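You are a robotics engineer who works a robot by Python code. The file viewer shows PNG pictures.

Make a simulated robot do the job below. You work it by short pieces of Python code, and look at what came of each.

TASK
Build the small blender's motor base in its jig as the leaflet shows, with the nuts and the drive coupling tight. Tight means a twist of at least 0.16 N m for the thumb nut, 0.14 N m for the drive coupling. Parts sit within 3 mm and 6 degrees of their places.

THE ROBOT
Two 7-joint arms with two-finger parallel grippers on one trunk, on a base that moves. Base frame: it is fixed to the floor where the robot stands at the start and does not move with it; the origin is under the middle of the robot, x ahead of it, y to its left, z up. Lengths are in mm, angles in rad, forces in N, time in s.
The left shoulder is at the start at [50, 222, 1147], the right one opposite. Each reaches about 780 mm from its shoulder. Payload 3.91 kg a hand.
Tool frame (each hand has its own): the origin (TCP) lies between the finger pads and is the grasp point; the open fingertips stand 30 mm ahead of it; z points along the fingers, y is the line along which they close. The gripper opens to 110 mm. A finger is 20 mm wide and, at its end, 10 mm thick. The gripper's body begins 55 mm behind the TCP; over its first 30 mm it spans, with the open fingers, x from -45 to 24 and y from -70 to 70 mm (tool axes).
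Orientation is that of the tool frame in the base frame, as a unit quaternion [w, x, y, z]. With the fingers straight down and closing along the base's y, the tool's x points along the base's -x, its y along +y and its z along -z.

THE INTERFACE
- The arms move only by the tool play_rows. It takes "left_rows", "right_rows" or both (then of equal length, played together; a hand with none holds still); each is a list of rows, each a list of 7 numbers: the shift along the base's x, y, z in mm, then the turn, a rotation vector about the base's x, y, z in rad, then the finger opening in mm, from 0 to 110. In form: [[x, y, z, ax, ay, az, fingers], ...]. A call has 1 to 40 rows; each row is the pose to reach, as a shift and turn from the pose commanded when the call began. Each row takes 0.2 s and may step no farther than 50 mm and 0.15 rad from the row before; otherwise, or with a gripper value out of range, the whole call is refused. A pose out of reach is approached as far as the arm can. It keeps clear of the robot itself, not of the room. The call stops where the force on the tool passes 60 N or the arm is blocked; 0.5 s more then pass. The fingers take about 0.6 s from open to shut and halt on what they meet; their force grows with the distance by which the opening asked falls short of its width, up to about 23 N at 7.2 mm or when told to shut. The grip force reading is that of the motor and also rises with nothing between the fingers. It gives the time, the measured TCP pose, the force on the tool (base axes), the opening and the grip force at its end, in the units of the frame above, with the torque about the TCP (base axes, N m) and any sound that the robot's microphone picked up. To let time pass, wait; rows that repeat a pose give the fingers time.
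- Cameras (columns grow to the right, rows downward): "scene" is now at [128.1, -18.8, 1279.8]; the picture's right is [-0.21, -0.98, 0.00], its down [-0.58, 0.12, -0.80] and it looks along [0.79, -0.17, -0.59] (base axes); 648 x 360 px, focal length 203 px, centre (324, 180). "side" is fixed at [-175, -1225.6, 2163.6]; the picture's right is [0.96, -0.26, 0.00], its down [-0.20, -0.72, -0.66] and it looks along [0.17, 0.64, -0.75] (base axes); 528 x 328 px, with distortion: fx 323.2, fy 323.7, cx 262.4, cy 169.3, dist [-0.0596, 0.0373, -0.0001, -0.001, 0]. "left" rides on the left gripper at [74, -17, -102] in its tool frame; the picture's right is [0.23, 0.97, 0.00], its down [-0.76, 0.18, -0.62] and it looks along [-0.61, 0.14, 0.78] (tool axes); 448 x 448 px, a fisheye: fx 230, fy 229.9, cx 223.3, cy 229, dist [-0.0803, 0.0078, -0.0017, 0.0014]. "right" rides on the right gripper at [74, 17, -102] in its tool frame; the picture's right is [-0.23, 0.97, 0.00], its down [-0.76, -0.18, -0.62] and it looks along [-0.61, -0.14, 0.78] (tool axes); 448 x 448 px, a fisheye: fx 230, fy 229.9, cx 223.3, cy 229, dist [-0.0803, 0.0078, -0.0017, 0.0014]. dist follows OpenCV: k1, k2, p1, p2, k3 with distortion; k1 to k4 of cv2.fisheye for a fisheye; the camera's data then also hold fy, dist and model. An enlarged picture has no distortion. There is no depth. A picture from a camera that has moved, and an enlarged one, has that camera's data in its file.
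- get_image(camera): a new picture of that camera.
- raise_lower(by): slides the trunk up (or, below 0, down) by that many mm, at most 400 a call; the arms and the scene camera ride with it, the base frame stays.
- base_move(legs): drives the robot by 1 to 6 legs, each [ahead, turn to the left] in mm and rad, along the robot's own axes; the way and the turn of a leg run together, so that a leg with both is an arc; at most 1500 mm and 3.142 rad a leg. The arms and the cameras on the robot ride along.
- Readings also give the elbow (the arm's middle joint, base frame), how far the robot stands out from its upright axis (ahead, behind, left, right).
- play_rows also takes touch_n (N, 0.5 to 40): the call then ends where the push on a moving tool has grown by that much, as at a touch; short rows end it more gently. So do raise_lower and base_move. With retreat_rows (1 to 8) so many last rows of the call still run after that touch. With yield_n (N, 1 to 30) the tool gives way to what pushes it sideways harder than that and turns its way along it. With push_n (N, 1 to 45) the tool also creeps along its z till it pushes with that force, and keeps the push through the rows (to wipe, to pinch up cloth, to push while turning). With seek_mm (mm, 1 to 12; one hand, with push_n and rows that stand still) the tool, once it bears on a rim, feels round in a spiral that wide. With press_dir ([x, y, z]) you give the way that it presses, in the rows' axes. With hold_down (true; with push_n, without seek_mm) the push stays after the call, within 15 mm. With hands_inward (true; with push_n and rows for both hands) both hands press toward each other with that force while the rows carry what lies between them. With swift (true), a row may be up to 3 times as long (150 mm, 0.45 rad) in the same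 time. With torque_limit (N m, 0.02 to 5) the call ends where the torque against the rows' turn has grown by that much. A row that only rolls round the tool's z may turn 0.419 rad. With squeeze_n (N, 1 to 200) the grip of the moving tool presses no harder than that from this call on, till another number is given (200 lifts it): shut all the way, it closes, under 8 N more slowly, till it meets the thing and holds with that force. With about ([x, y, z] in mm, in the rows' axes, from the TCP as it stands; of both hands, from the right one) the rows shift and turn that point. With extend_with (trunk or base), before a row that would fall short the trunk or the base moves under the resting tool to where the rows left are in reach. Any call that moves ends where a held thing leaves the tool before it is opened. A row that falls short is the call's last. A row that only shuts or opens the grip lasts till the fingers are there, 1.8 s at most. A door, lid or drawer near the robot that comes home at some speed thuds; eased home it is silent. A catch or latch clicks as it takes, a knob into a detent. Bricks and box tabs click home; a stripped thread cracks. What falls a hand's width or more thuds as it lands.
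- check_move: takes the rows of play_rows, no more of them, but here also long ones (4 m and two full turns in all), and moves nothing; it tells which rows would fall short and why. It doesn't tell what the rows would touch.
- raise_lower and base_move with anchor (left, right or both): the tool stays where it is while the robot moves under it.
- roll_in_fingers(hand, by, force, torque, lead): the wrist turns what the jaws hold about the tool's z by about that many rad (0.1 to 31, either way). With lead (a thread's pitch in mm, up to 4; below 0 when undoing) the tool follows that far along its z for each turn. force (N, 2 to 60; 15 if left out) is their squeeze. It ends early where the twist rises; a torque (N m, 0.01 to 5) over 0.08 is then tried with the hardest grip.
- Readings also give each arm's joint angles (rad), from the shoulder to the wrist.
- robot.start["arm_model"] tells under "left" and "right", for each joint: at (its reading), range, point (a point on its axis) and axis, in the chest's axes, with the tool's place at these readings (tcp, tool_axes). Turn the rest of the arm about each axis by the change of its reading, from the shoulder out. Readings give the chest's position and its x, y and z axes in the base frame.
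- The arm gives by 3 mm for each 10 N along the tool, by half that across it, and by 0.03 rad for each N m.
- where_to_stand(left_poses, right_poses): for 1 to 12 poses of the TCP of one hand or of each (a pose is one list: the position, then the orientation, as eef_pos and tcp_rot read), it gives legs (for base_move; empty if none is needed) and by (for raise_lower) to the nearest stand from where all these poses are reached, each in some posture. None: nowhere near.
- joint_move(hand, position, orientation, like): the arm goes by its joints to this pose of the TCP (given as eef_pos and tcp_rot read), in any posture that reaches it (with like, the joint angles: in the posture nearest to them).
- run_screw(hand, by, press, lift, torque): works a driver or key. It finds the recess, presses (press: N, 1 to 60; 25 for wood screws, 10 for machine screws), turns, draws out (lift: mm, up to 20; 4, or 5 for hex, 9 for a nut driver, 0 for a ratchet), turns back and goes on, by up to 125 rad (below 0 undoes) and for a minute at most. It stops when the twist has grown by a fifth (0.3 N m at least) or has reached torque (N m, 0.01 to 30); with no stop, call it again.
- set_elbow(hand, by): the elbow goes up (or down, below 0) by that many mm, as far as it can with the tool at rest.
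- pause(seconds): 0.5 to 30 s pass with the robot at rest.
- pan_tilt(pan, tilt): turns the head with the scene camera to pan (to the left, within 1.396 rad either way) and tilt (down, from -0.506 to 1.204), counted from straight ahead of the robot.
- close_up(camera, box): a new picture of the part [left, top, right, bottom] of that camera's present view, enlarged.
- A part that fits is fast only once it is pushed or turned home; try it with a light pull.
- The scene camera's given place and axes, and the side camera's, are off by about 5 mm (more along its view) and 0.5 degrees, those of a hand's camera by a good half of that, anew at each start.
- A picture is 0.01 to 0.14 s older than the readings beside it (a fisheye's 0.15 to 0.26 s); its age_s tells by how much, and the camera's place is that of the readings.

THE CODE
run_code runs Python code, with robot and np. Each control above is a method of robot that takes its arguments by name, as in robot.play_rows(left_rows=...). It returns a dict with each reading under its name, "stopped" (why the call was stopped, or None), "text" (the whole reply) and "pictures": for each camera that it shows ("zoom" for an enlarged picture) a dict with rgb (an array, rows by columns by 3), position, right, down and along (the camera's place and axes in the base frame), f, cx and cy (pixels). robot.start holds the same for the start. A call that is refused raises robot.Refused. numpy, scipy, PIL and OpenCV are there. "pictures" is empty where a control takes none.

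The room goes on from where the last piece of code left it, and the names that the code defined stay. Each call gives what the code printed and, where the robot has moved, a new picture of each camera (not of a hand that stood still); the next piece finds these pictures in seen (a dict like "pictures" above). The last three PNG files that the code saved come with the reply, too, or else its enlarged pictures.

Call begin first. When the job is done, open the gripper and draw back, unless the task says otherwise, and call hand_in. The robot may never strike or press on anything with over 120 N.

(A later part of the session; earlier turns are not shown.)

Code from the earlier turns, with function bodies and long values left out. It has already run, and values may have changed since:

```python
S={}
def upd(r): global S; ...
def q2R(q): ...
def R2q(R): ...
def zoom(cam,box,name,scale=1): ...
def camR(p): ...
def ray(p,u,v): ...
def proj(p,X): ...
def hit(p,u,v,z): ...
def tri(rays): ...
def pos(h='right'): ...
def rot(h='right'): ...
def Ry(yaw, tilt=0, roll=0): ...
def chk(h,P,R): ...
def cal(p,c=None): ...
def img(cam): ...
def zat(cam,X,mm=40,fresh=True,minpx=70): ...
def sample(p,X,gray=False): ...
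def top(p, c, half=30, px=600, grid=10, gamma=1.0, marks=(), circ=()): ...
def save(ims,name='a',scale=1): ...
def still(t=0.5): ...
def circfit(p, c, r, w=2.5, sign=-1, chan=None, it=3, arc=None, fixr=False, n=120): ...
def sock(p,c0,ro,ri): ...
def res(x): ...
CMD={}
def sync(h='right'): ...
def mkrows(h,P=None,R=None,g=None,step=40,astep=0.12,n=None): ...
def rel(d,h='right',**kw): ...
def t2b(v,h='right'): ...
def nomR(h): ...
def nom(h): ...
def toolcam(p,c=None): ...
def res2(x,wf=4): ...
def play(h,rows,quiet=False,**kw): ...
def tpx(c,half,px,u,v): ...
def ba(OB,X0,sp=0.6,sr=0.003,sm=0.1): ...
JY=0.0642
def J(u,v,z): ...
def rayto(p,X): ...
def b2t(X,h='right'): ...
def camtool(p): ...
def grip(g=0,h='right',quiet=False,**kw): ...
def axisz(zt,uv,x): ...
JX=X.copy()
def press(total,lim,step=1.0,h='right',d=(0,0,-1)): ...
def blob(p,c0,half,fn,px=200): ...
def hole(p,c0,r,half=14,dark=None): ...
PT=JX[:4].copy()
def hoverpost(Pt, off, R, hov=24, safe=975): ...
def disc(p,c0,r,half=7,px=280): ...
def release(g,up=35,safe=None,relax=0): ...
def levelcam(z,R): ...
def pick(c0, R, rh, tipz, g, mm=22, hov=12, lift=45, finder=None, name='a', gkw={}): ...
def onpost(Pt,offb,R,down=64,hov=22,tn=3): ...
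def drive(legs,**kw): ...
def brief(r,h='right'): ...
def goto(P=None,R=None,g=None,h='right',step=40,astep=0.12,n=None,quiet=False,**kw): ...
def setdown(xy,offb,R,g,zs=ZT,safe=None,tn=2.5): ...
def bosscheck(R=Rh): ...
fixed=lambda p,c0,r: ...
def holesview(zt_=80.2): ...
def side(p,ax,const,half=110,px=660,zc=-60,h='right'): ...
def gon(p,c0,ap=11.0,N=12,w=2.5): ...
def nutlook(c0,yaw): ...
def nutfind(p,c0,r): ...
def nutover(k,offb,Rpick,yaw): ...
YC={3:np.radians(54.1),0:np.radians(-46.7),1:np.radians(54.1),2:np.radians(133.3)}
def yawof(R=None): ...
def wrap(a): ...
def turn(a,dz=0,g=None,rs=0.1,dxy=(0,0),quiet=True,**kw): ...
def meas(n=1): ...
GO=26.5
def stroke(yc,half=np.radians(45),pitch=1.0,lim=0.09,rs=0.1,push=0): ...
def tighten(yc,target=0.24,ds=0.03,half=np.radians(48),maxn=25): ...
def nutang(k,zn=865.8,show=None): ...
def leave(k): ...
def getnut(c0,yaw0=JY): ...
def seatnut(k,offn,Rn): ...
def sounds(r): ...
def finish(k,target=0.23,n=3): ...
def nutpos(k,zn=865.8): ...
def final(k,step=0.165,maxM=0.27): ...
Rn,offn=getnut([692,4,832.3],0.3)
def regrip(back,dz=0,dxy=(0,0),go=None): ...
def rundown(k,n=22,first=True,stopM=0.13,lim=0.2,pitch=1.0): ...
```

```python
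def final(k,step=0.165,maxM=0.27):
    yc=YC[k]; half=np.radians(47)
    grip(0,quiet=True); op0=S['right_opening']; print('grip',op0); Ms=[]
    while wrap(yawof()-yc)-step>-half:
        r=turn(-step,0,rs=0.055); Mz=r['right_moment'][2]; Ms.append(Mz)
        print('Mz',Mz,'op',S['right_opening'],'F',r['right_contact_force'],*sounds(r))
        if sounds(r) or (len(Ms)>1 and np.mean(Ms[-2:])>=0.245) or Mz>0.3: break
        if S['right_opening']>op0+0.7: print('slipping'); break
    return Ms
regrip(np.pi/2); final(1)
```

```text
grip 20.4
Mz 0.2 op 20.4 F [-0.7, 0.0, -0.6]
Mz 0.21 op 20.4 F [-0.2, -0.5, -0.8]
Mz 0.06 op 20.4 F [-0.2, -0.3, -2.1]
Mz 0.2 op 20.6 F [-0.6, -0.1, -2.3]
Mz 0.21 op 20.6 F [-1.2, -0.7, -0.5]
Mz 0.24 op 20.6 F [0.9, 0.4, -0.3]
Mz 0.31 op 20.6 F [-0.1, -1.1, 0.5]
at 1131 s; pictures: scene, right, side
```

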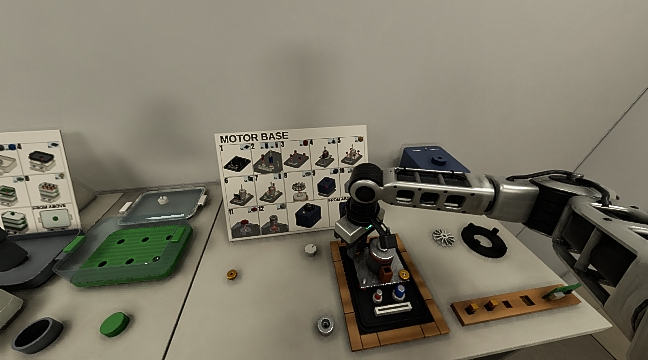

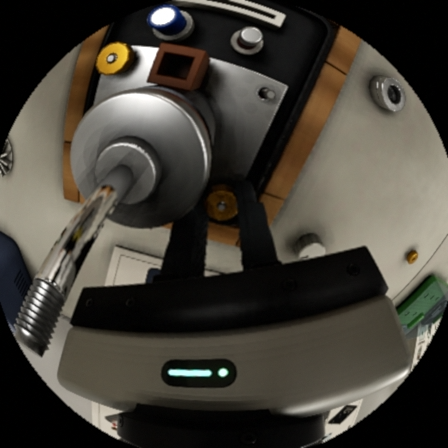

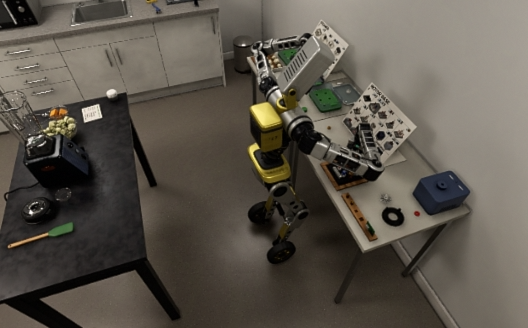

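```python
leave(1)
Rn,offn=getnut([620,120,832.3],0.3)
goto([*CMD['right'][0][:2],1040],quiet=True); goto([590,-100,1040],Ry(-0.3),quiet=True)
seatnut(0,offn,Rn)
```

```text
nut [618.2  118.47 832.3 ] 28.6 11.42 0.08 [618.71 118.5  832.3 ] 3.39
seen [618.24 117.5  832.3 ] 3.33 0.04 tool [617.63 118.76 873.64]
r pos [618.2, 118.3, 853.6] rv [-0.002, 0.0, 0.504] F [0.0, 0.9, -0.2] M [-0.03, -0.01, -0.01] op 32.8 gf 0.0
r pos [618.9, 117.4, 853.0] rv [-0.002, 0.0, 0.504] F [0.5, 0.4, -0.2] M [0.03, -0.02, 0.0] op 22.2 gf 23.4 meanF [-0.39, 0.07, 0.21]
r pos [619.7, 116.8, 898.2] rv [-0.002, 0.002, 0.504] F [1.2, 0.3, 0.1] M [0.02, 0.01, 0.0] op 22.2 gf 23.0 meanF [-0.25, 0.17, -0.63]
expected [ -0.33   0.05 -20.3 ] found [  0.71   0.3  -20.3 ] 3.31 0.04
tip [ 561.85 -193.28  868.3 ] 0.62 part [ 561.77 -193.43  893.55]
r pos [562.1, -191.3, 891.8] rv [0.002, -0.002, -0.821] F [-0.7, -0.2, 0.1] M [-0.02, -0.03, -0.02] op 22.2 gf 22.7 stopped in row 14 (right hand): the force on the tool changed by as much as was asked
underside 858.95
[ 560.9 -191.2  891.1] [-0.41 -2.12  0.27] 22.2
[ 560.8 -191.2  891.1] [-0.41 -2.33 -0.12] 22.2
[ 560.9 -191.2  891. ] [-0.32 -0.6   2.8 ] 22.2
at 1164 s; pictures: scene, right, side, a.png
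```

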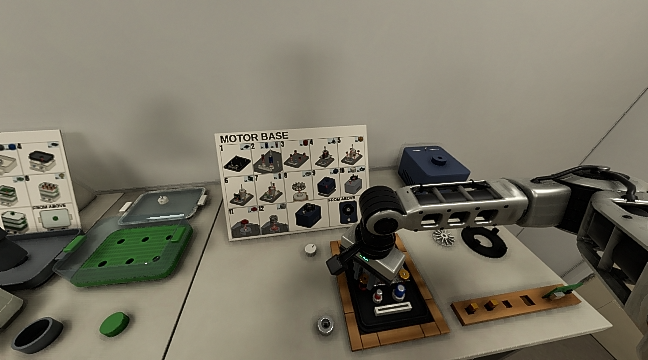

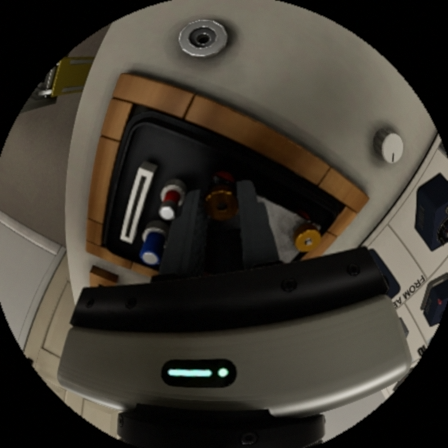

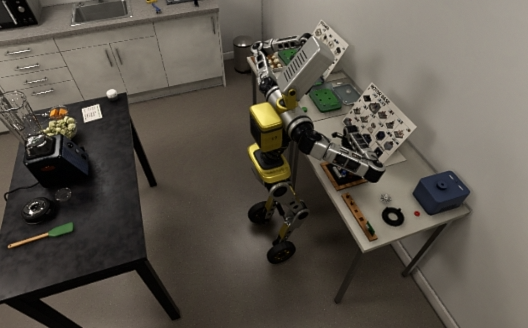

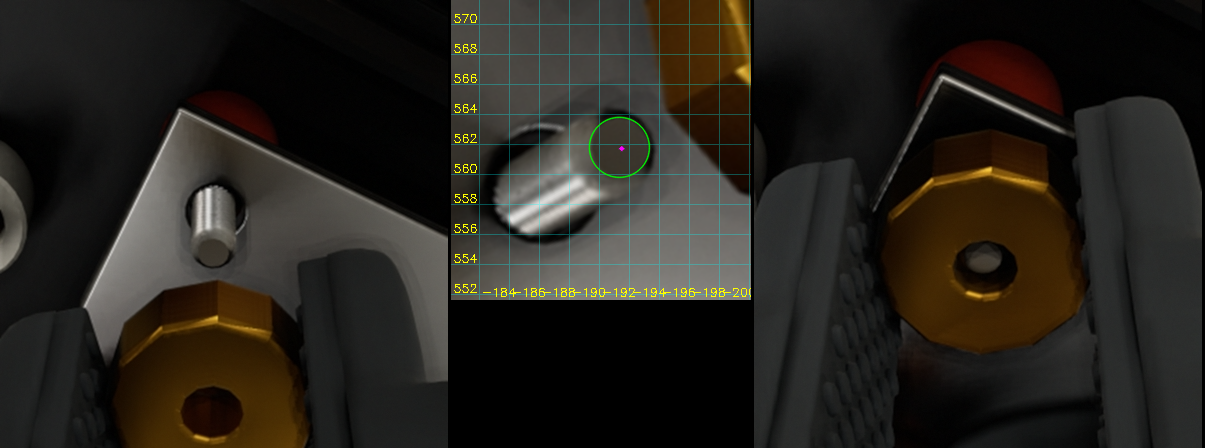

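```python
rel([0,0,-0.6],quiet=True)
rundown(0,stopM=0.1,n=19)
save([zat('right',t2b([0,0,25]),20)],scale=0.6)
```

```text
0 turn -90 z 888.8 op 22.2 F [1.2, -0.7, 3.2] Mz 0.05
1 turn -90 z 890.4 op 22.0 F [0.5, -0.4, 2.0] Mz 0.01
2 turn -90 z 889.9 op 22.0 F [-0.5, -0.7, -0.2] Mz 0.05
3 turn -90 z 888.9 op 22.0 F [-0.1, 0.3, -0.4] Mz 0.04
4 turn -90 z 888.9 op 22.0 F [0.2, 1.2, 0.1] Mz 0.02
5 turn -90 z 888.6 op 21.8 F [2.9, 0.2, 0.2] Mz 0.01
6 turn -90 z 888.6 op 22.2 F [0.5, 0.0, -0.6] Mz 0.0
7 turn -90 z 889.4 op 22.0 F [-0.1, -2.6, 0.4] Mz 0.02
8 turn -90 z 888.2 op 22.0 F [0.8, -0.1, 1.0] Mz 0.03
9 turn -90 z 888.0 op 22.1 F [0.2, -0.2, 0.1] Mz 0.05
10 turn -90 z 887.7 op 22.0 F [-0.6, -0.1, -0.1] Mz 0.01
11 turn -90 z 887.3 op 21.9 F [-1.1, 0.0, -0.4] Mz 0.04
12 turn -90 z 887.8 op 21.9 F [-0.5, -0.6, -1.0] Mz 0.06
13 turn -90 z 887.5 op 21.9 F [0.0, -2.8, 0.0] Mz 0.03
14 turn -90 z 887.1 op 21.8 F [0.4, 1.9, -0.5] Mz 0.04
15 turn -90 z 887.5 op 21.9 F [-0.1, 1.0, -0.1] Mz 0.12
at 1309 s; pictures: scene, right, side, a.png
```

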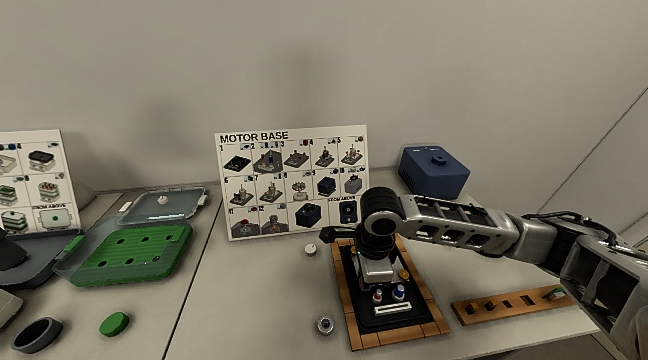

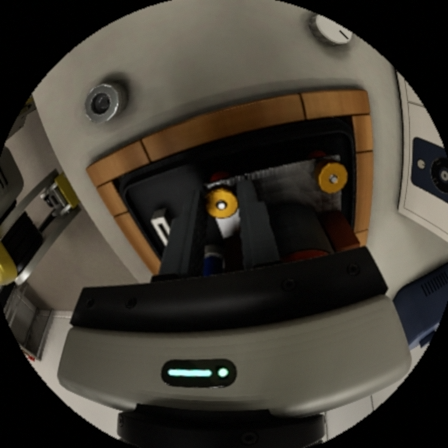

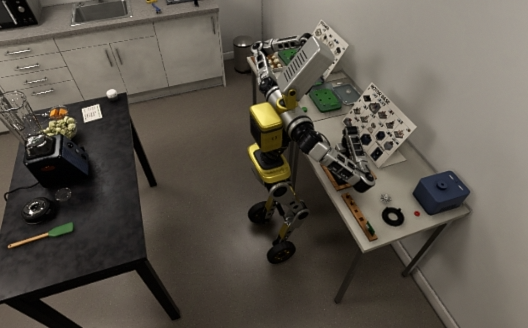

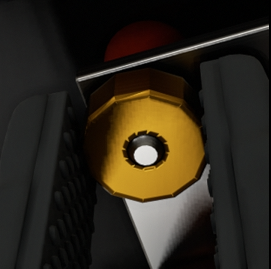

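```python
def findflat(k,angs=(45,34,22.5,11)):
    grip(GO,quiet=True); ops=[]
    for a in angs:
        turn(wrap(YC[k]+np.radians(a)-yawof()),rs=0.15); r=grip(0,quiet=True); ops.append(still()['right_opening']); grip(GO,quiet=True)
    ph=np.radians(angs)*8; A=np.c_[np.ones(len(angs)),np.cos(ph),np.sin(ph)]; x=np.linalg.lstsq(A,ops,rcond=None)[0]
    best=(np.degrees(np.arctan2(-x[2],-x[1]))/8-2)%45+2; print(ops,'flat at',round(best,1))
    turn(wrap(YC[k]+np.radians(best)-yawof()),rs=0.15)
rel([0,0,-1],g=GO,quiet=True)
findflat(0); Ms=final(0)
```

```text
[22.1, 21.7, 20.6, 21.7] flat at 22.5
grip 20.7
Mz 0.1 op 20.7 F [0.0, 0.4, 0.0]
Mz 0.17 op 20.7 F [-0.2, -0.4, -0.3]
Mz 0.17 op 20.7 F [0.8, -0.2, -0.2]
Mz 0.18 op 20.7 F [0.0, -0.2, 0.1]
Mz 0.22 op 20.6 F [0.6, 0.0, -0.4]
Mz 0.25 op 20.5 F [-0.2, 0.7, -0.4]
Mz 0.26 op 20.5 F [0.3, 1.0, -0.1]
at 1331 s; pictures: scene, side
```

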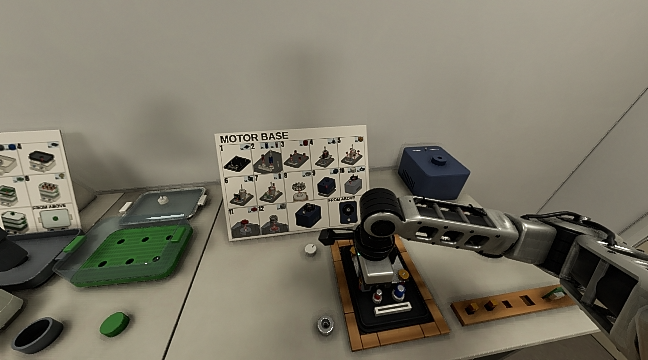

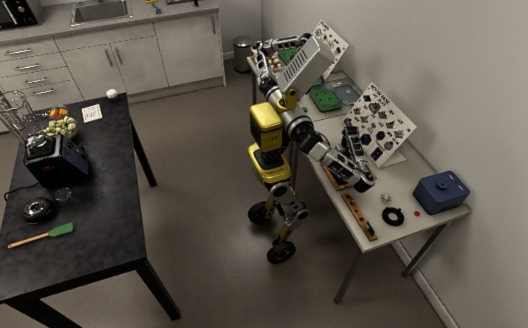

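```python
def revisit(k,zz=885.8):
    R=Ry(YC[k]); goto([*PT[k][:2],1045],Ry((YC[k]+yawof())/2),g=GO,quiet=True); goto(R=R,quiet=True)
    goto([*PT[k][:2],915],step=12,touch_n=4,quiet=True); still()
    z=zat('right',PT[k],18); T,Rc=camtool(z); c,r,e=disc(z,PT[k],2.0); d=c-T; print('tip',c,round(e,2),d)
    if np.hypot(*d[:2])>3: raise Exception('check')
    rel([d[0],d[1],0],quiet=True); r=goto([*CMD['right'][0][:2],zz],step=3,touch_n=3)
    if r['stopped']: raise Exception('touch')
leave(0)
revisit(3); findflat(3)
grip(0,quiet=True)
for i in range(2):
    r=turn(-0.11,0,rs=0.055); print(r['right_moment'][2],S['right_opening'],*sounds(r))
    if r['right_moment'][2]>0.22: break
save([zat('right',t2b([0,0,25]),20)],scale=0.6)
```

```text
tip [ 567.66 -282.47  868.3 ] 0.64 [  1.01   0.05 -47.47]
r pos [567.4, -285.4, 885.0] rv [0.006, 0.0, 0.942] F [0.0, 0.2, -0.1] M [0.01, 0.02, -0.01] op 26.4 gf 0.1
[21.7, 21.9, 21.2, 20.4] flat at 13.5
0.29 20.6
at 1363 s; pictures: scene, right, side, a.png
```

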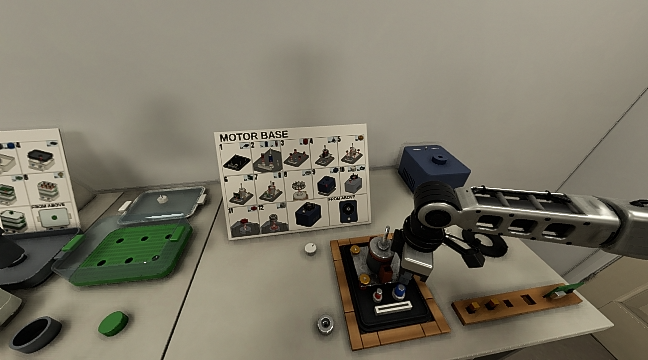

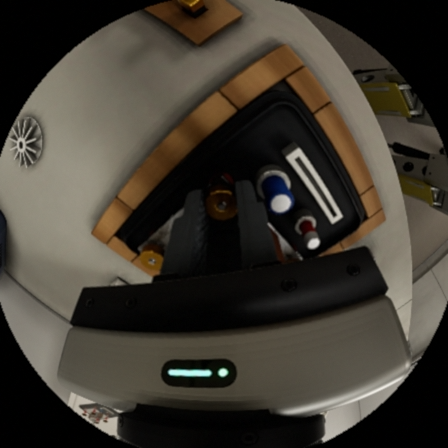

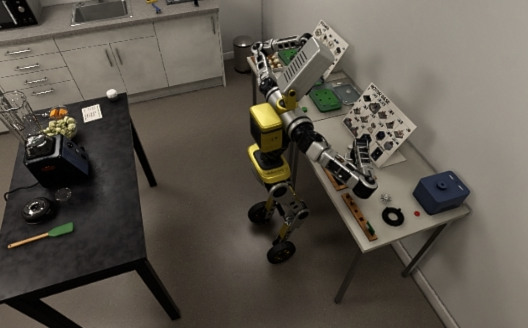

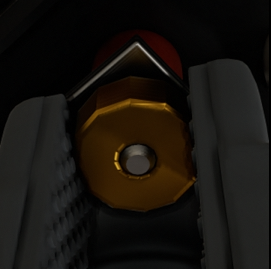

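```python
leave(3)
revisit(2); findflat(2)
grip(0,quiet=True)
for i in range(2):
    r=turn(-0.11,0,rs=0.055); print(r['right_moment'][2],S['right_opening'],*sounds(r))
    if r['right_moment'][2]>0.22: break
leave(2)
goto([600,-450,1040],Ry(1.2),quiet=True)
pc=np.array([508.7,-613,880.]); PV=[]
for P,R in [([590,-600,975],Ry(JY)),([509,-560,975],Ry(JY+np.pi/2))]:
    goto(P,R,g=40,quiet=True); still(); PV.append(zat('right',pc,45))
save([top(z,pc,42,500,10)[125:375] for z in PV],'a')
save([zat('scene',[508,-613,855],50)],'b')
```

```text
tip [ 643.24 -279.74  868.3 ] 0.59 [ -0.34   0.49 -48.02]
r pos [643.6, -279.8, 886.6] rv [-0.003, -0.0, 2.323] F [0.1, -0.2, 0.0] M [0.01, -0.03, 0.03] op 26.7 gf 0.2
[21.9, 21.0, 20.8, 21.8] flat at 27.0
0.19 20.6
0.23 20.6
at 1407 s; pictures: scene, right, side, a.png, b.png
```

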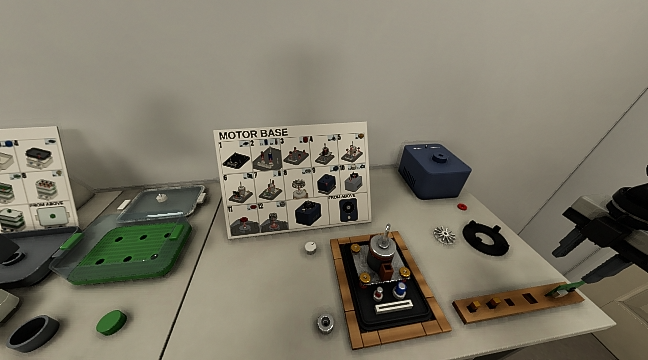

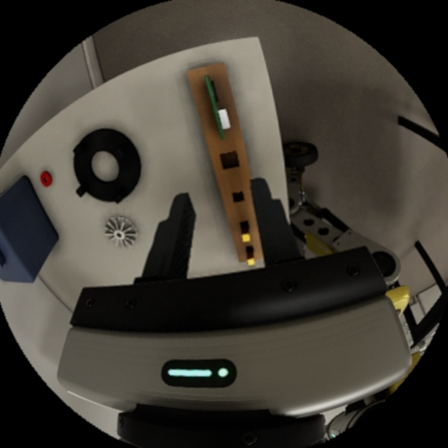

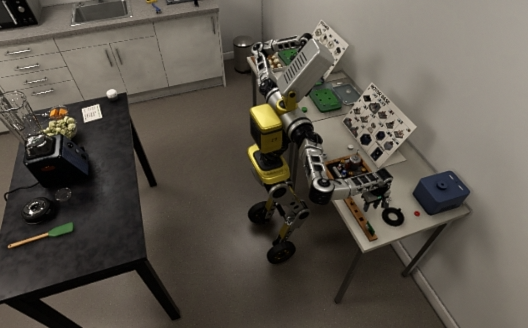

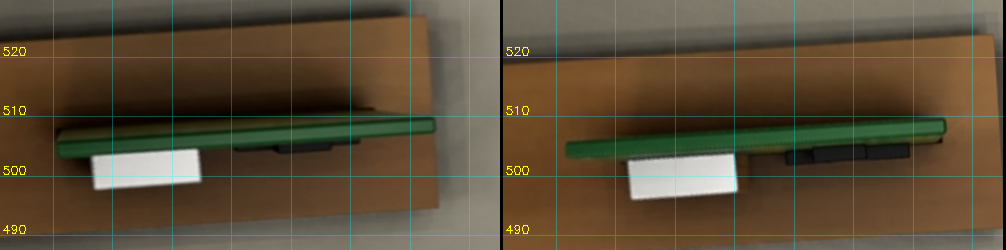

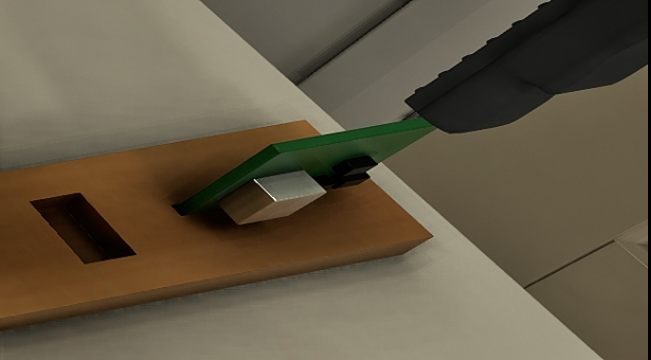

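```python
Rp=Ry(JY+np.pi/2); pc=np.array([506.8,-613,879.5])
goto([pc[0],pc[1],960],Rp,g=16,quiet=True); goto([pc[0],pc[1],916],step=10,quiet=True); still()
z=zat('right',pc,42); T,_=camtool(z); print(T,pos())
save([top(z,pc,42,700,5,marks=[T])[250:450]],'a')
r=goto([*CMD['right'][0][:2],895.5],step=3,touch_n=3)
if not r['stopped']:
    grip(0); Pg=pos(); rel([0,0,6],step=2); rel([0,0,40],step=8); brief(still())
    z=zat('right',t2b([15,0,45]),40); zt=toolcam(z['raw'])
    save([z,zat('scene',pos()+[0,0,-40],45)],'b')
```

```text
[ 507.15 -612.11  916.35] [ 507.  -612.6  915.8]
r pos [506.8, -611.7, 896.1] rv [-0.004, -0.002, 1.637] F [0.2, -0.3, 0.1] M [0.0, -0.01, 0.03] op 15.6 gf 0.1
r pos [506.9, -611.9, 896.0] rv [-0.004, -0.002, 1.637] F [3.8, -0.1, -0.1] M [-0.03, -0.12, -0.01] op 2.1 gf 23.0 meanF [1.67, -0.07, -0.04]
r pos [508.1, -612.5, 900.4] rv [-0.004, -0.002, 1.637] F [2.3, -0.2, -0.7] M [0.0, -0.21, 0.08] op 2.1 gf 23.1
r pos [506.8, -613.4, 941.4] rv [-0.0, 0.002, 1.636] F [0.2, 0.3, 0.0] M [0.01, 0.01, -0.02] op 2.1 gf 23.2
r pos [506.6, -613.5, 941.0] rv [-0.0, 0.002, 1.636] F [-0.9, 0.4, 0.1] M [-0.01, 0.01, 0.0] op 2.1 gf 22.3 meanF [-0.01, 0.05, 0.29]
at 1415 s; pictures: scene, right, side, a.png, b.png
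```

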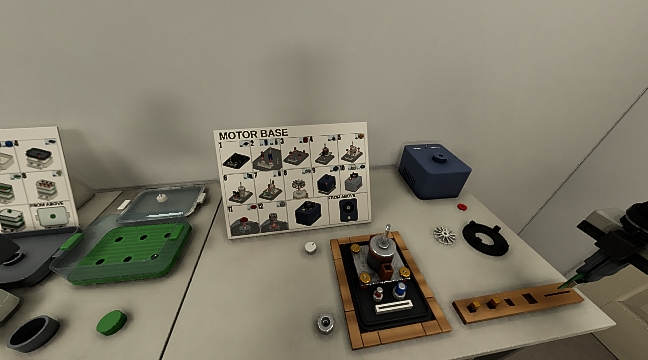

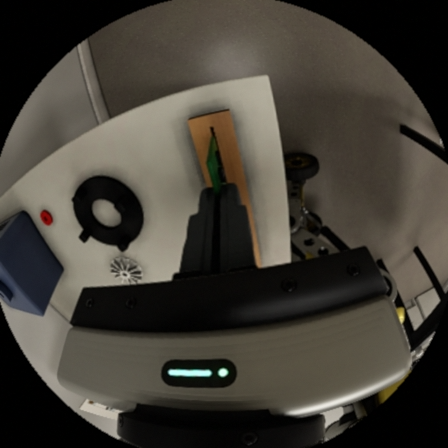

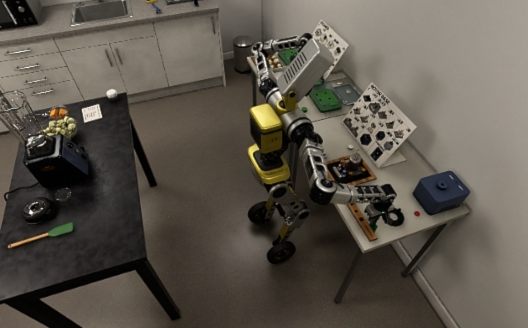

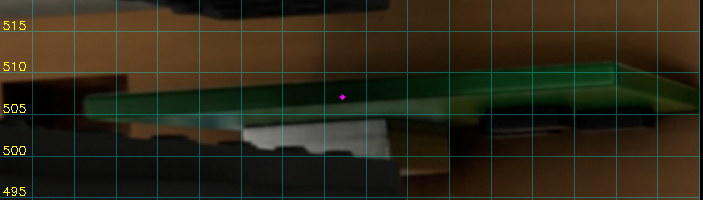

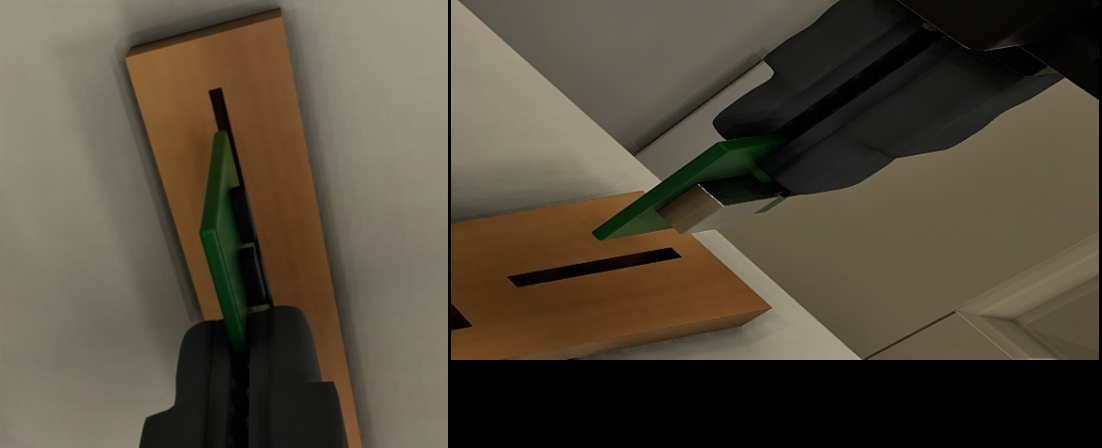

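```python
print(hit(zt,208,233,16.3)); O,d=ray(zt,221,132); print(O+d*(33.1-O[0])/d[0], O+d*(0-O[1])/d[1])
SL=JX[6:10].mean(0); print(SL)
goto([*CMD['right'][0][:2],1000],quiet=True); goto([SL[0],SL[1]+1.1,1000],quiet=True); goto([SL[0]-0.07,SL[1]+1.1,945],step=10,quiet=True); 
goto([SL[0]-0.07,SL[1]+1.1,930],step=4,touch_n=3); still()
z=zat('right',SL+[0,-25,0],22); T,Rc=camtool(z); print(T,pos())
zt=toolcam(z['raw']); zs=(T[2]+pos()[2])/2-848.4
save([z,top(zt,[28,0,zs],12,448,2),top(zt,[28,0,72],12,448,2)])
```

```text
[32.1   0.08 16.3 ]
[33.1   0.55 69.36] [31.76  0.   74.66]
[ 508.43 -241.77  848.28]
Traceback (most recent call last):
  File "code104", line 4, in <module>
    goto([*CMD['right'][0][:2],1000],quiet=True); goto([SL[0],SL[1]+1.1,1000],quiet=True); goto([SL[0]-0.07,SL[1]+1.1,945],step=10,quiet=True);
                                                  ~~~~^^^^^^^^^^^^^^^^^^^^^^^^^^^^^^^^^^^
  File "code52", line 12, in goto
    if 'every row is in reach' not in t: raise Exception('not moved: '+t)
                                         ^^^^^^^^^^^^^^^^^^^^^^^^^^^^^^^^
Exception: not moved: right hand would fall short: row 8, 9 (row 8: joint 4 at its end (1 is at the shoulder); short by 13.0 mm and 0.0 rad; another posture of the arm reaches the last pose; with extend_with the robot looks for a place from which the rows are in reach)
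at 1416 s; pictures: scene, right, side
```

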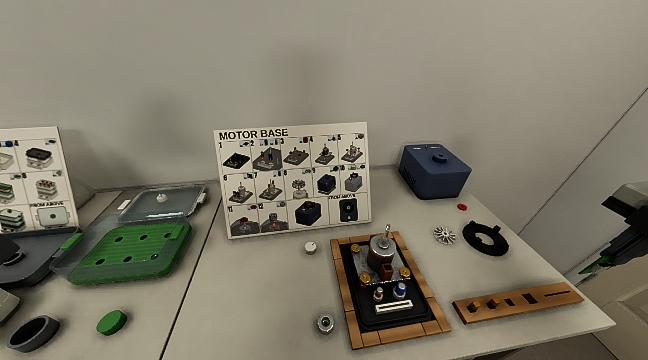

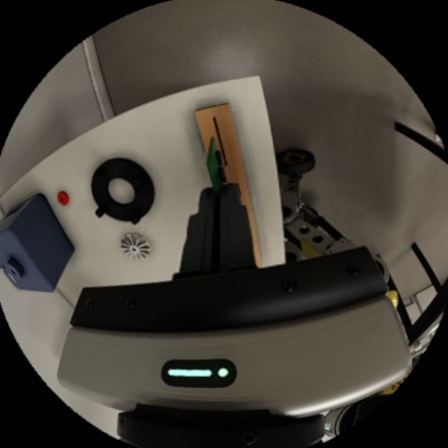

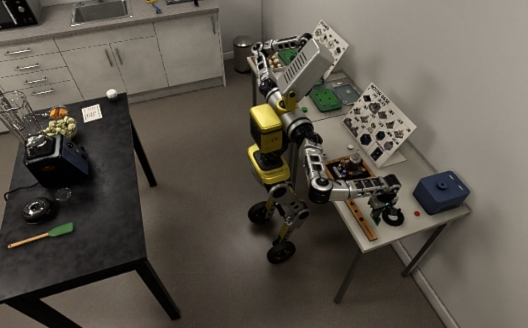

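```python
drive([[-50,0]])
goto([508,-500,1000],Rp,quiet=True)
goto([SL[0],SL[1]+0.5,1000],quiet=True); goto([SL[0],SL[1]+0.5,945],step=10,quiet=True); 
goto([SL[0],SL[1]+0.5,928],step=4,touch_n=3); still()
z=zat('right',SL+[0,-25,0],22); T,Rc=camtool(z); print(T,pos())
zt=toolcam(z['raw']); zs=(T[2]+pos()[2])/2-848.4
save([z,top(zt,[28,0,zs],12,448,2),top(zt,[28,0,72],12,448,2)])
```

```text
[165.9, -85.7, 0.128] [167.8, -87.3, 1164.3] [346.0, 293.0, 572.0, 663.0] None
r pos [458.5, -618.0, 999.9] rv [-0.0, 0.002, 1.636] F [-1.0, 0.4, 0.9] M [0.03, -0.01, -0.01] op 2.1 gf 22.7
r pos [508.3, -242.1, 927.9] rv [-0.0, 0.002, 1.636] F [-0.9, -0.5, -0.3] M [0.02, 0.0, -0.01] op 2.1 gf 22.8
[ 507.47 -241.69  928.69] [ 508.2 -242.   928.1]
at 1424 s; pictures: scene, right, left, side, a.png
```

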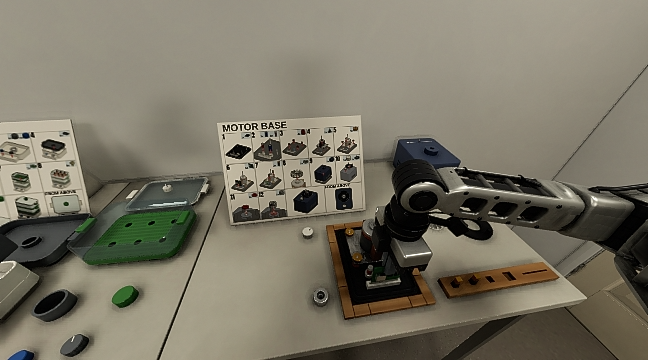

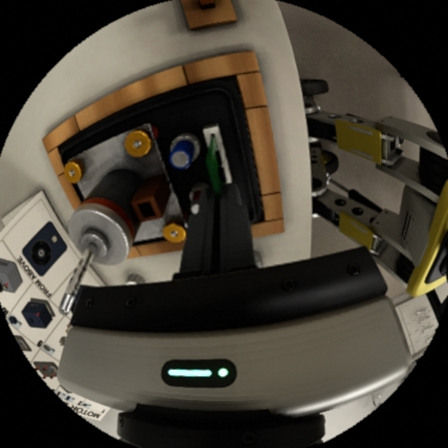

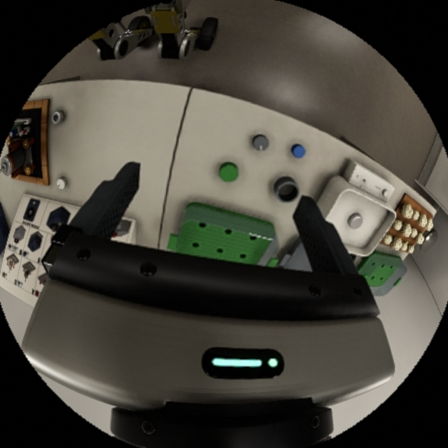

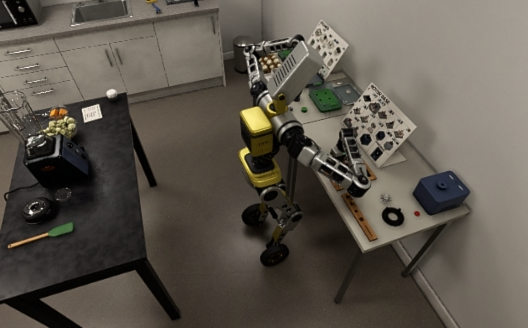

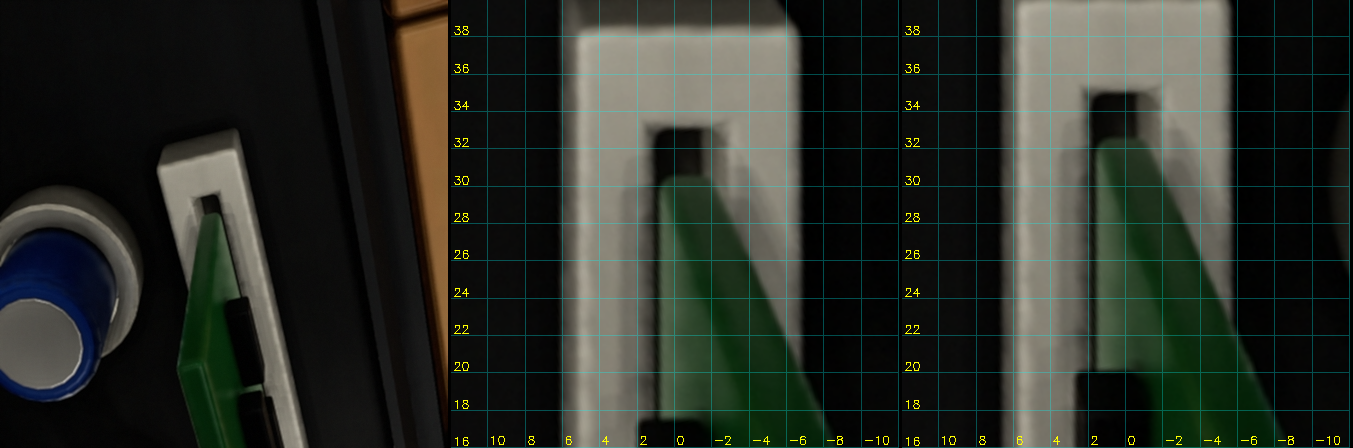

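```python
rel([0.9,0.05,-4],n=2,quiet=True); still()
z=zat('right',SL+[0,-25,0],22); zt=toolcam(z['raw']); zs=pos()[2]-848.4
r=rel([0,0,-20],step=1,touch_n=3); print('bottom at',pos()[2]-72)
z2=zat('right',SL+[0,-25,0],22)
save([top(zt,[28,0,zs],12,448,2),z2])
```

```text
r pos [509.6, -242.0, 907.2] rv [-0.0, 0.002, 1.636] F [-0.4, -0.4, 0.3] M [-0.02, 0.02, -0.02] op 2.1 gf 22.7 stopped in row 18 (right hand): the force on the tool changed by as much as was asked
bottom at 835.2
at 1429 s; pictures: scene, right, side, a.png
```

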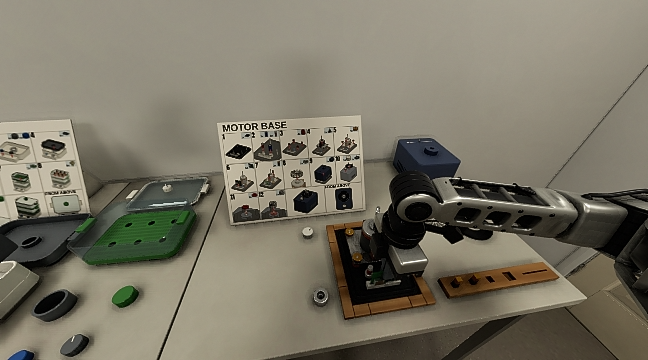

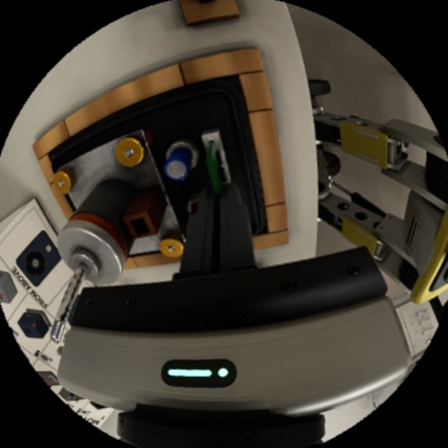

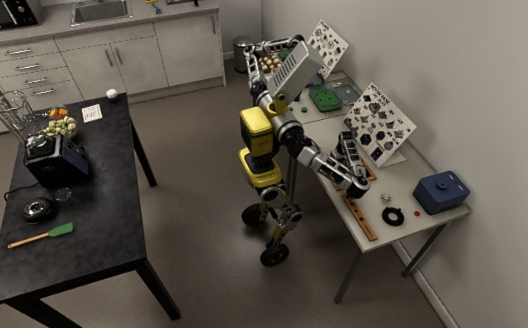

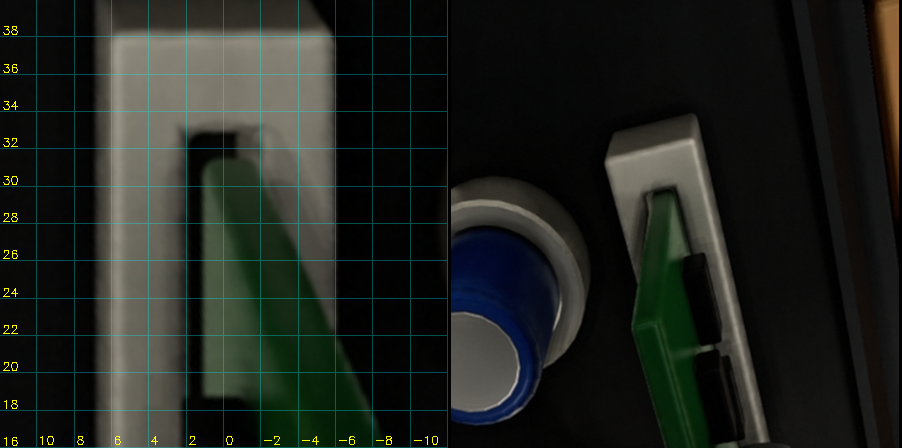

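```python
r=press(12,15)
save([zat('right',SL+[0,-25,0],22)],scale=0.7)
```

```text
[ 510.1 -242.   907.1] [-0.89  0.5   2.73] 2.1
[ 510.  -242.   907.1] [-0.36 -0.22  5.63] 2.1
[ 510.  -242.   907.1] [-0.95 -0.48  8.01] 2.1
[ 510.  -241.9  907.1] [-1.04 -0.94 10.27] 2.1
[ 510.1 -241.8  907.1] [-1.3  -1.2  12.16] 2.1
[ 509.9 -241.4  907.7] [-1.47 -1.48 15.31] 2.1
at 1434 s; pictures: scene, side, a.png
```

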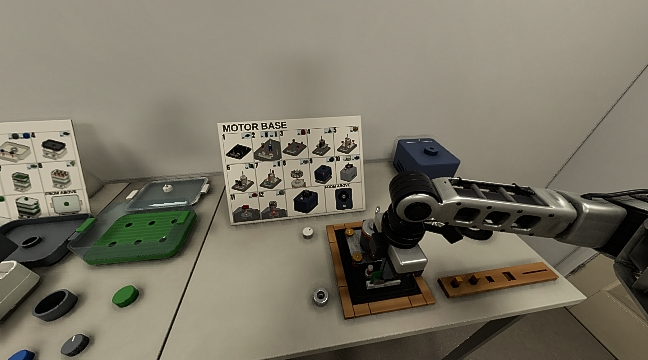

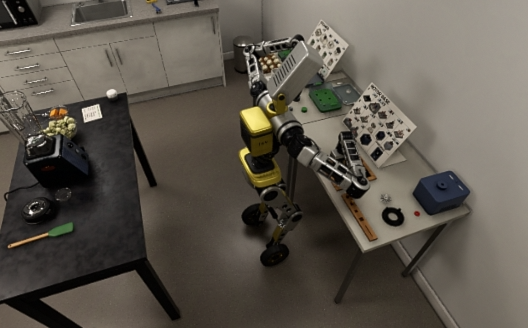

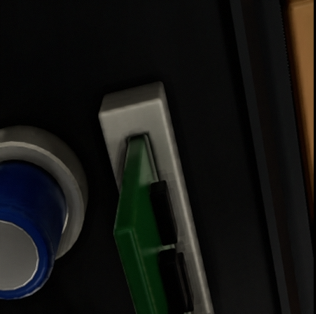

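```python
print(CMD['right'][0])
for i in range(10):
    r=play('right',[[0,0,1,0,0,0,0]]*3,quiet=True); F=r.get('right_mean force'); print(pos(),F,*sounds(r))
    if F[2]<-2.5 or pos()[2]>910.5: break
```

```text
[ 509.9 -241.4  907.7]
[ 510.  -241.3  907.8] [-0.9, -1.01, 12.14]
[ 510.1 -241.3  907.8] [-0.95, -0.72, 9.54]
[ 510.1 -241.2  907.8] [-0.74, -1.03, 7.55]
[ 510.1 -241.2  907.8] [-0.64, -0.39, 4.77]
[ 510.  -241.2  907.8] [0.03, 0.04, 2.14]
[ 510.  -241.2  907.9] [-0.19, -0.14, 0.06]
[ 509.6 -242.   910.2] [-0.05, -0.1, -0.29]
[ 509.6 -239.9  910.2] [-0.02, -0.28, -0.26]
[ 509.7 -240.7  910.1] [-0.08, -0.23, -0.32]
[ 510.  -242.   911.6] [-0.04, 0.09, 0.08]
at 1441 s; pictures: scene, right, side
```

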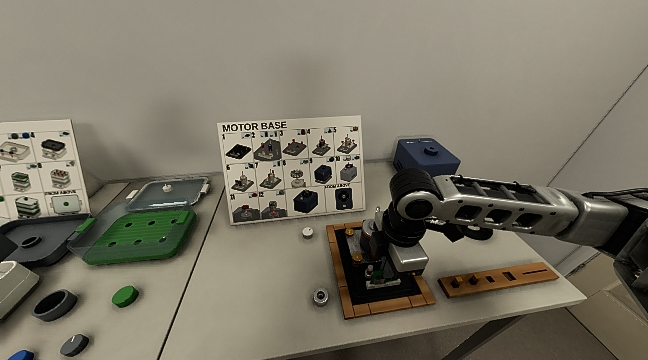

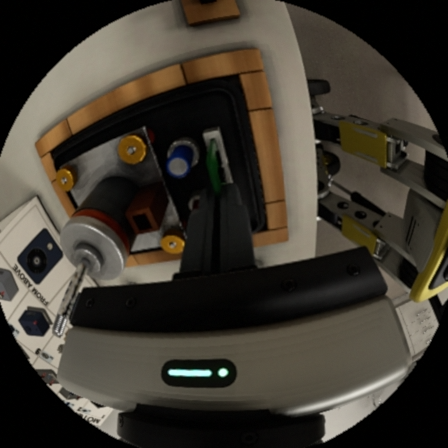

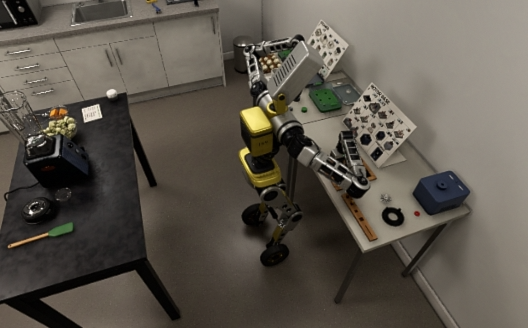

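```python
r=rel([0,0,-8],step=1,touch_n=3)
def slotend():
    z=zat('right',SL+[0,-25,0],22); zt=toolcam(z['raw']); return top(zt,[30,0,59],10,300,2)
a=slotend()
r=press(12,25)
b=slotend()
save([a,b])
```

```text
r pos [509.3, -241.4, 907.5] rv [-0.0, 0.002, 1.636] F [0.4, -0.8, 0.6] M [-0.03, -0.03, 0.0] op 2.1 gf 22.9 stopped in row 7 (right hand): the force on the tool changed by as much as was asked
[ 509.3 -241.4  907.4] [-0.57  0.04  2.23] 2.1
[ 509.3 -241.4  907.4] [-0.34 -0.09  5.33] 2.1
[ 509.3 -241.4  907.4] [-0.29 -0.96  7.35] 2.1
[ 509.3 -241.3  907.4] [-1.24 -1.24 10.29] 2.1
[ 509.3 -241.3  907.3] [-1.27 -1.19 12.58] 2.1
[ 509.3 -241.2  907.3] [-1.35 -1.59 14.46] 2.1
[ 509.4 -241.2  907.3] [-1.7  -2.11 17.24] 2.1
[ 509.4 -241.1  907.3] [-1.46 -2.61 19.84] 2.1
[ 509.4 -241.   907.3] [-2.35 -2.58 21.72] 2.1
[ 509.4 -241.   907.3] [-2.1  -0.54 23.65] 2.1
[ 509.4 -241.   907.3] [-2.73 -1.14 26.38] 2.1
at 1450 s; pictures: scene, right, side, a.png
```

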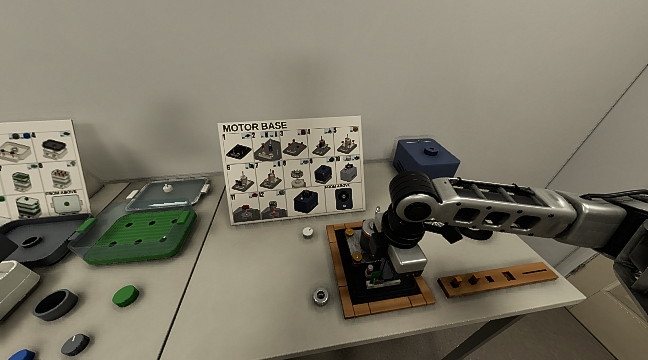

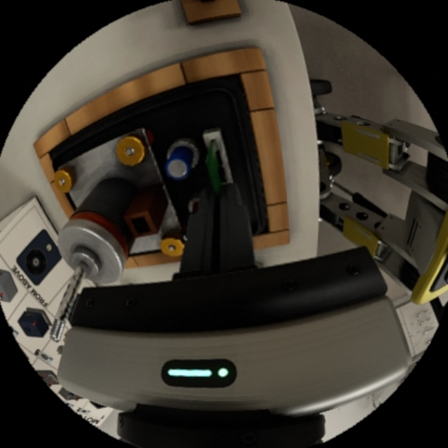

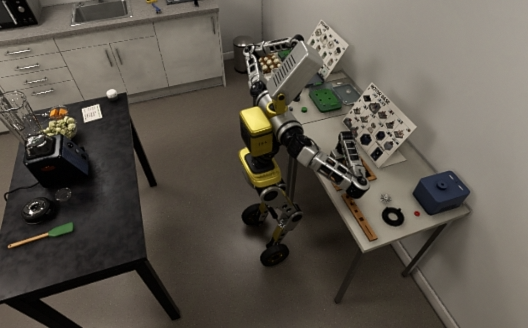

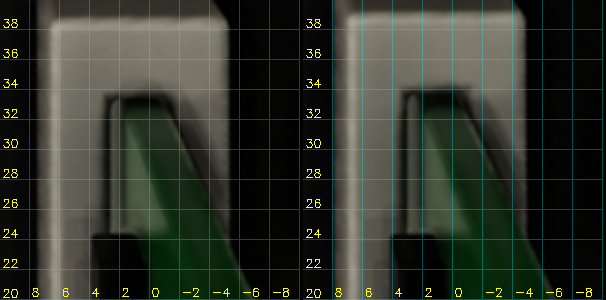

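```python
play('right',[[0,0,9.5,0,0,0,0]]*3); sync()
release(14,40,1020)
goto([520,-300,1030],Ry(0.8),quiet=True); goto([500,-400,1020],Ry(JY),g=30,quiet=True); still()
z=zat('scene',SL+[0,0,15],50)
save([z],scale=1.5)
```

```text
r pos [509.4, -241.3, 907.4] rv [-0.0, 0.002, 1.637] F [-0.1, 1.2, 4.1] M [-0.04, 0.04, -0.01] op 2.1 gf 23.5 meanF [-0.95, 1.97, 4.3]
at 1458 s; pictures: scene, right, side, a.png
```

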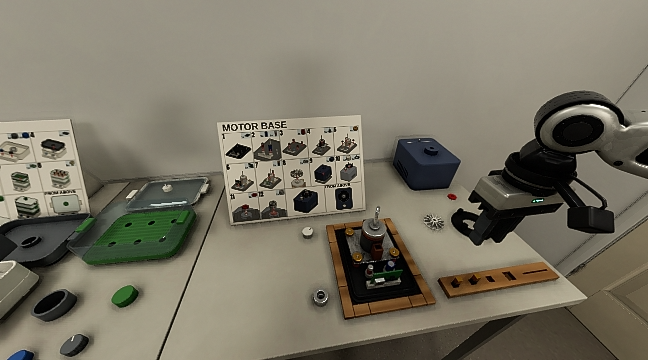

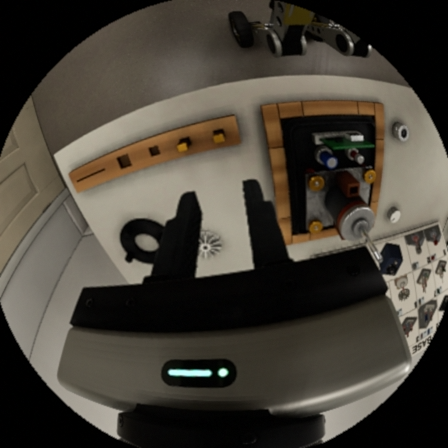

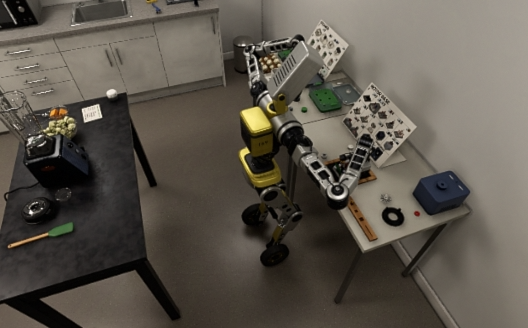

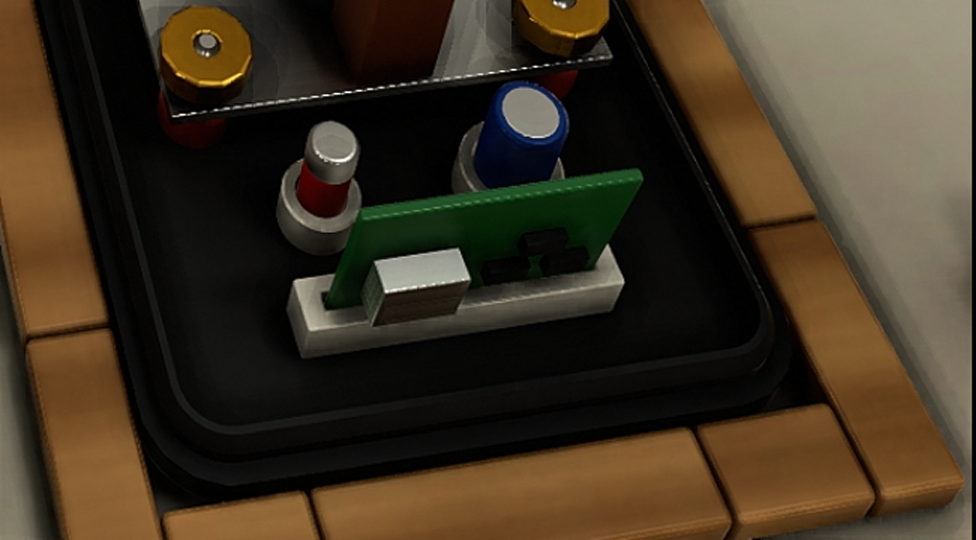

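```python
HF=J(-38.3,0,897.7); HR=J(38.3,0,897.7); ims=[]; HVW=[]
for tgt in(J(-94.7,0,891),HF,HR):
    goto([tgt[0]+77.5,tgt[1]-13,1030],Ry(JY),g=110,quiet=True); still()
    if tgt[0]<520:
        z=zat('right',tgt,42); im=np.vstack([top(z,tgt,40,448,5)[112:336],top(z,J(-94.7,0,848.4),40,448,5)[112:336]]); print(z['position'])
    else:
        z=zat('right',tgt,18); im=top(z,tgt,14,448,2); HVW.append(z); print(z['position'],tgt)
    ims.append(im)
save(ims)
```

```text
[ 507.37 -240.59 1133.37]
[ 563.37 -235.69 1133.07] [ 564.7  -238.15  897.7 ]
[ 641.27 -232.58 1131.97] [ 641.14 -233.24  897.7 ]
at 1463 s; pictures: scene, right, side, a.png
```

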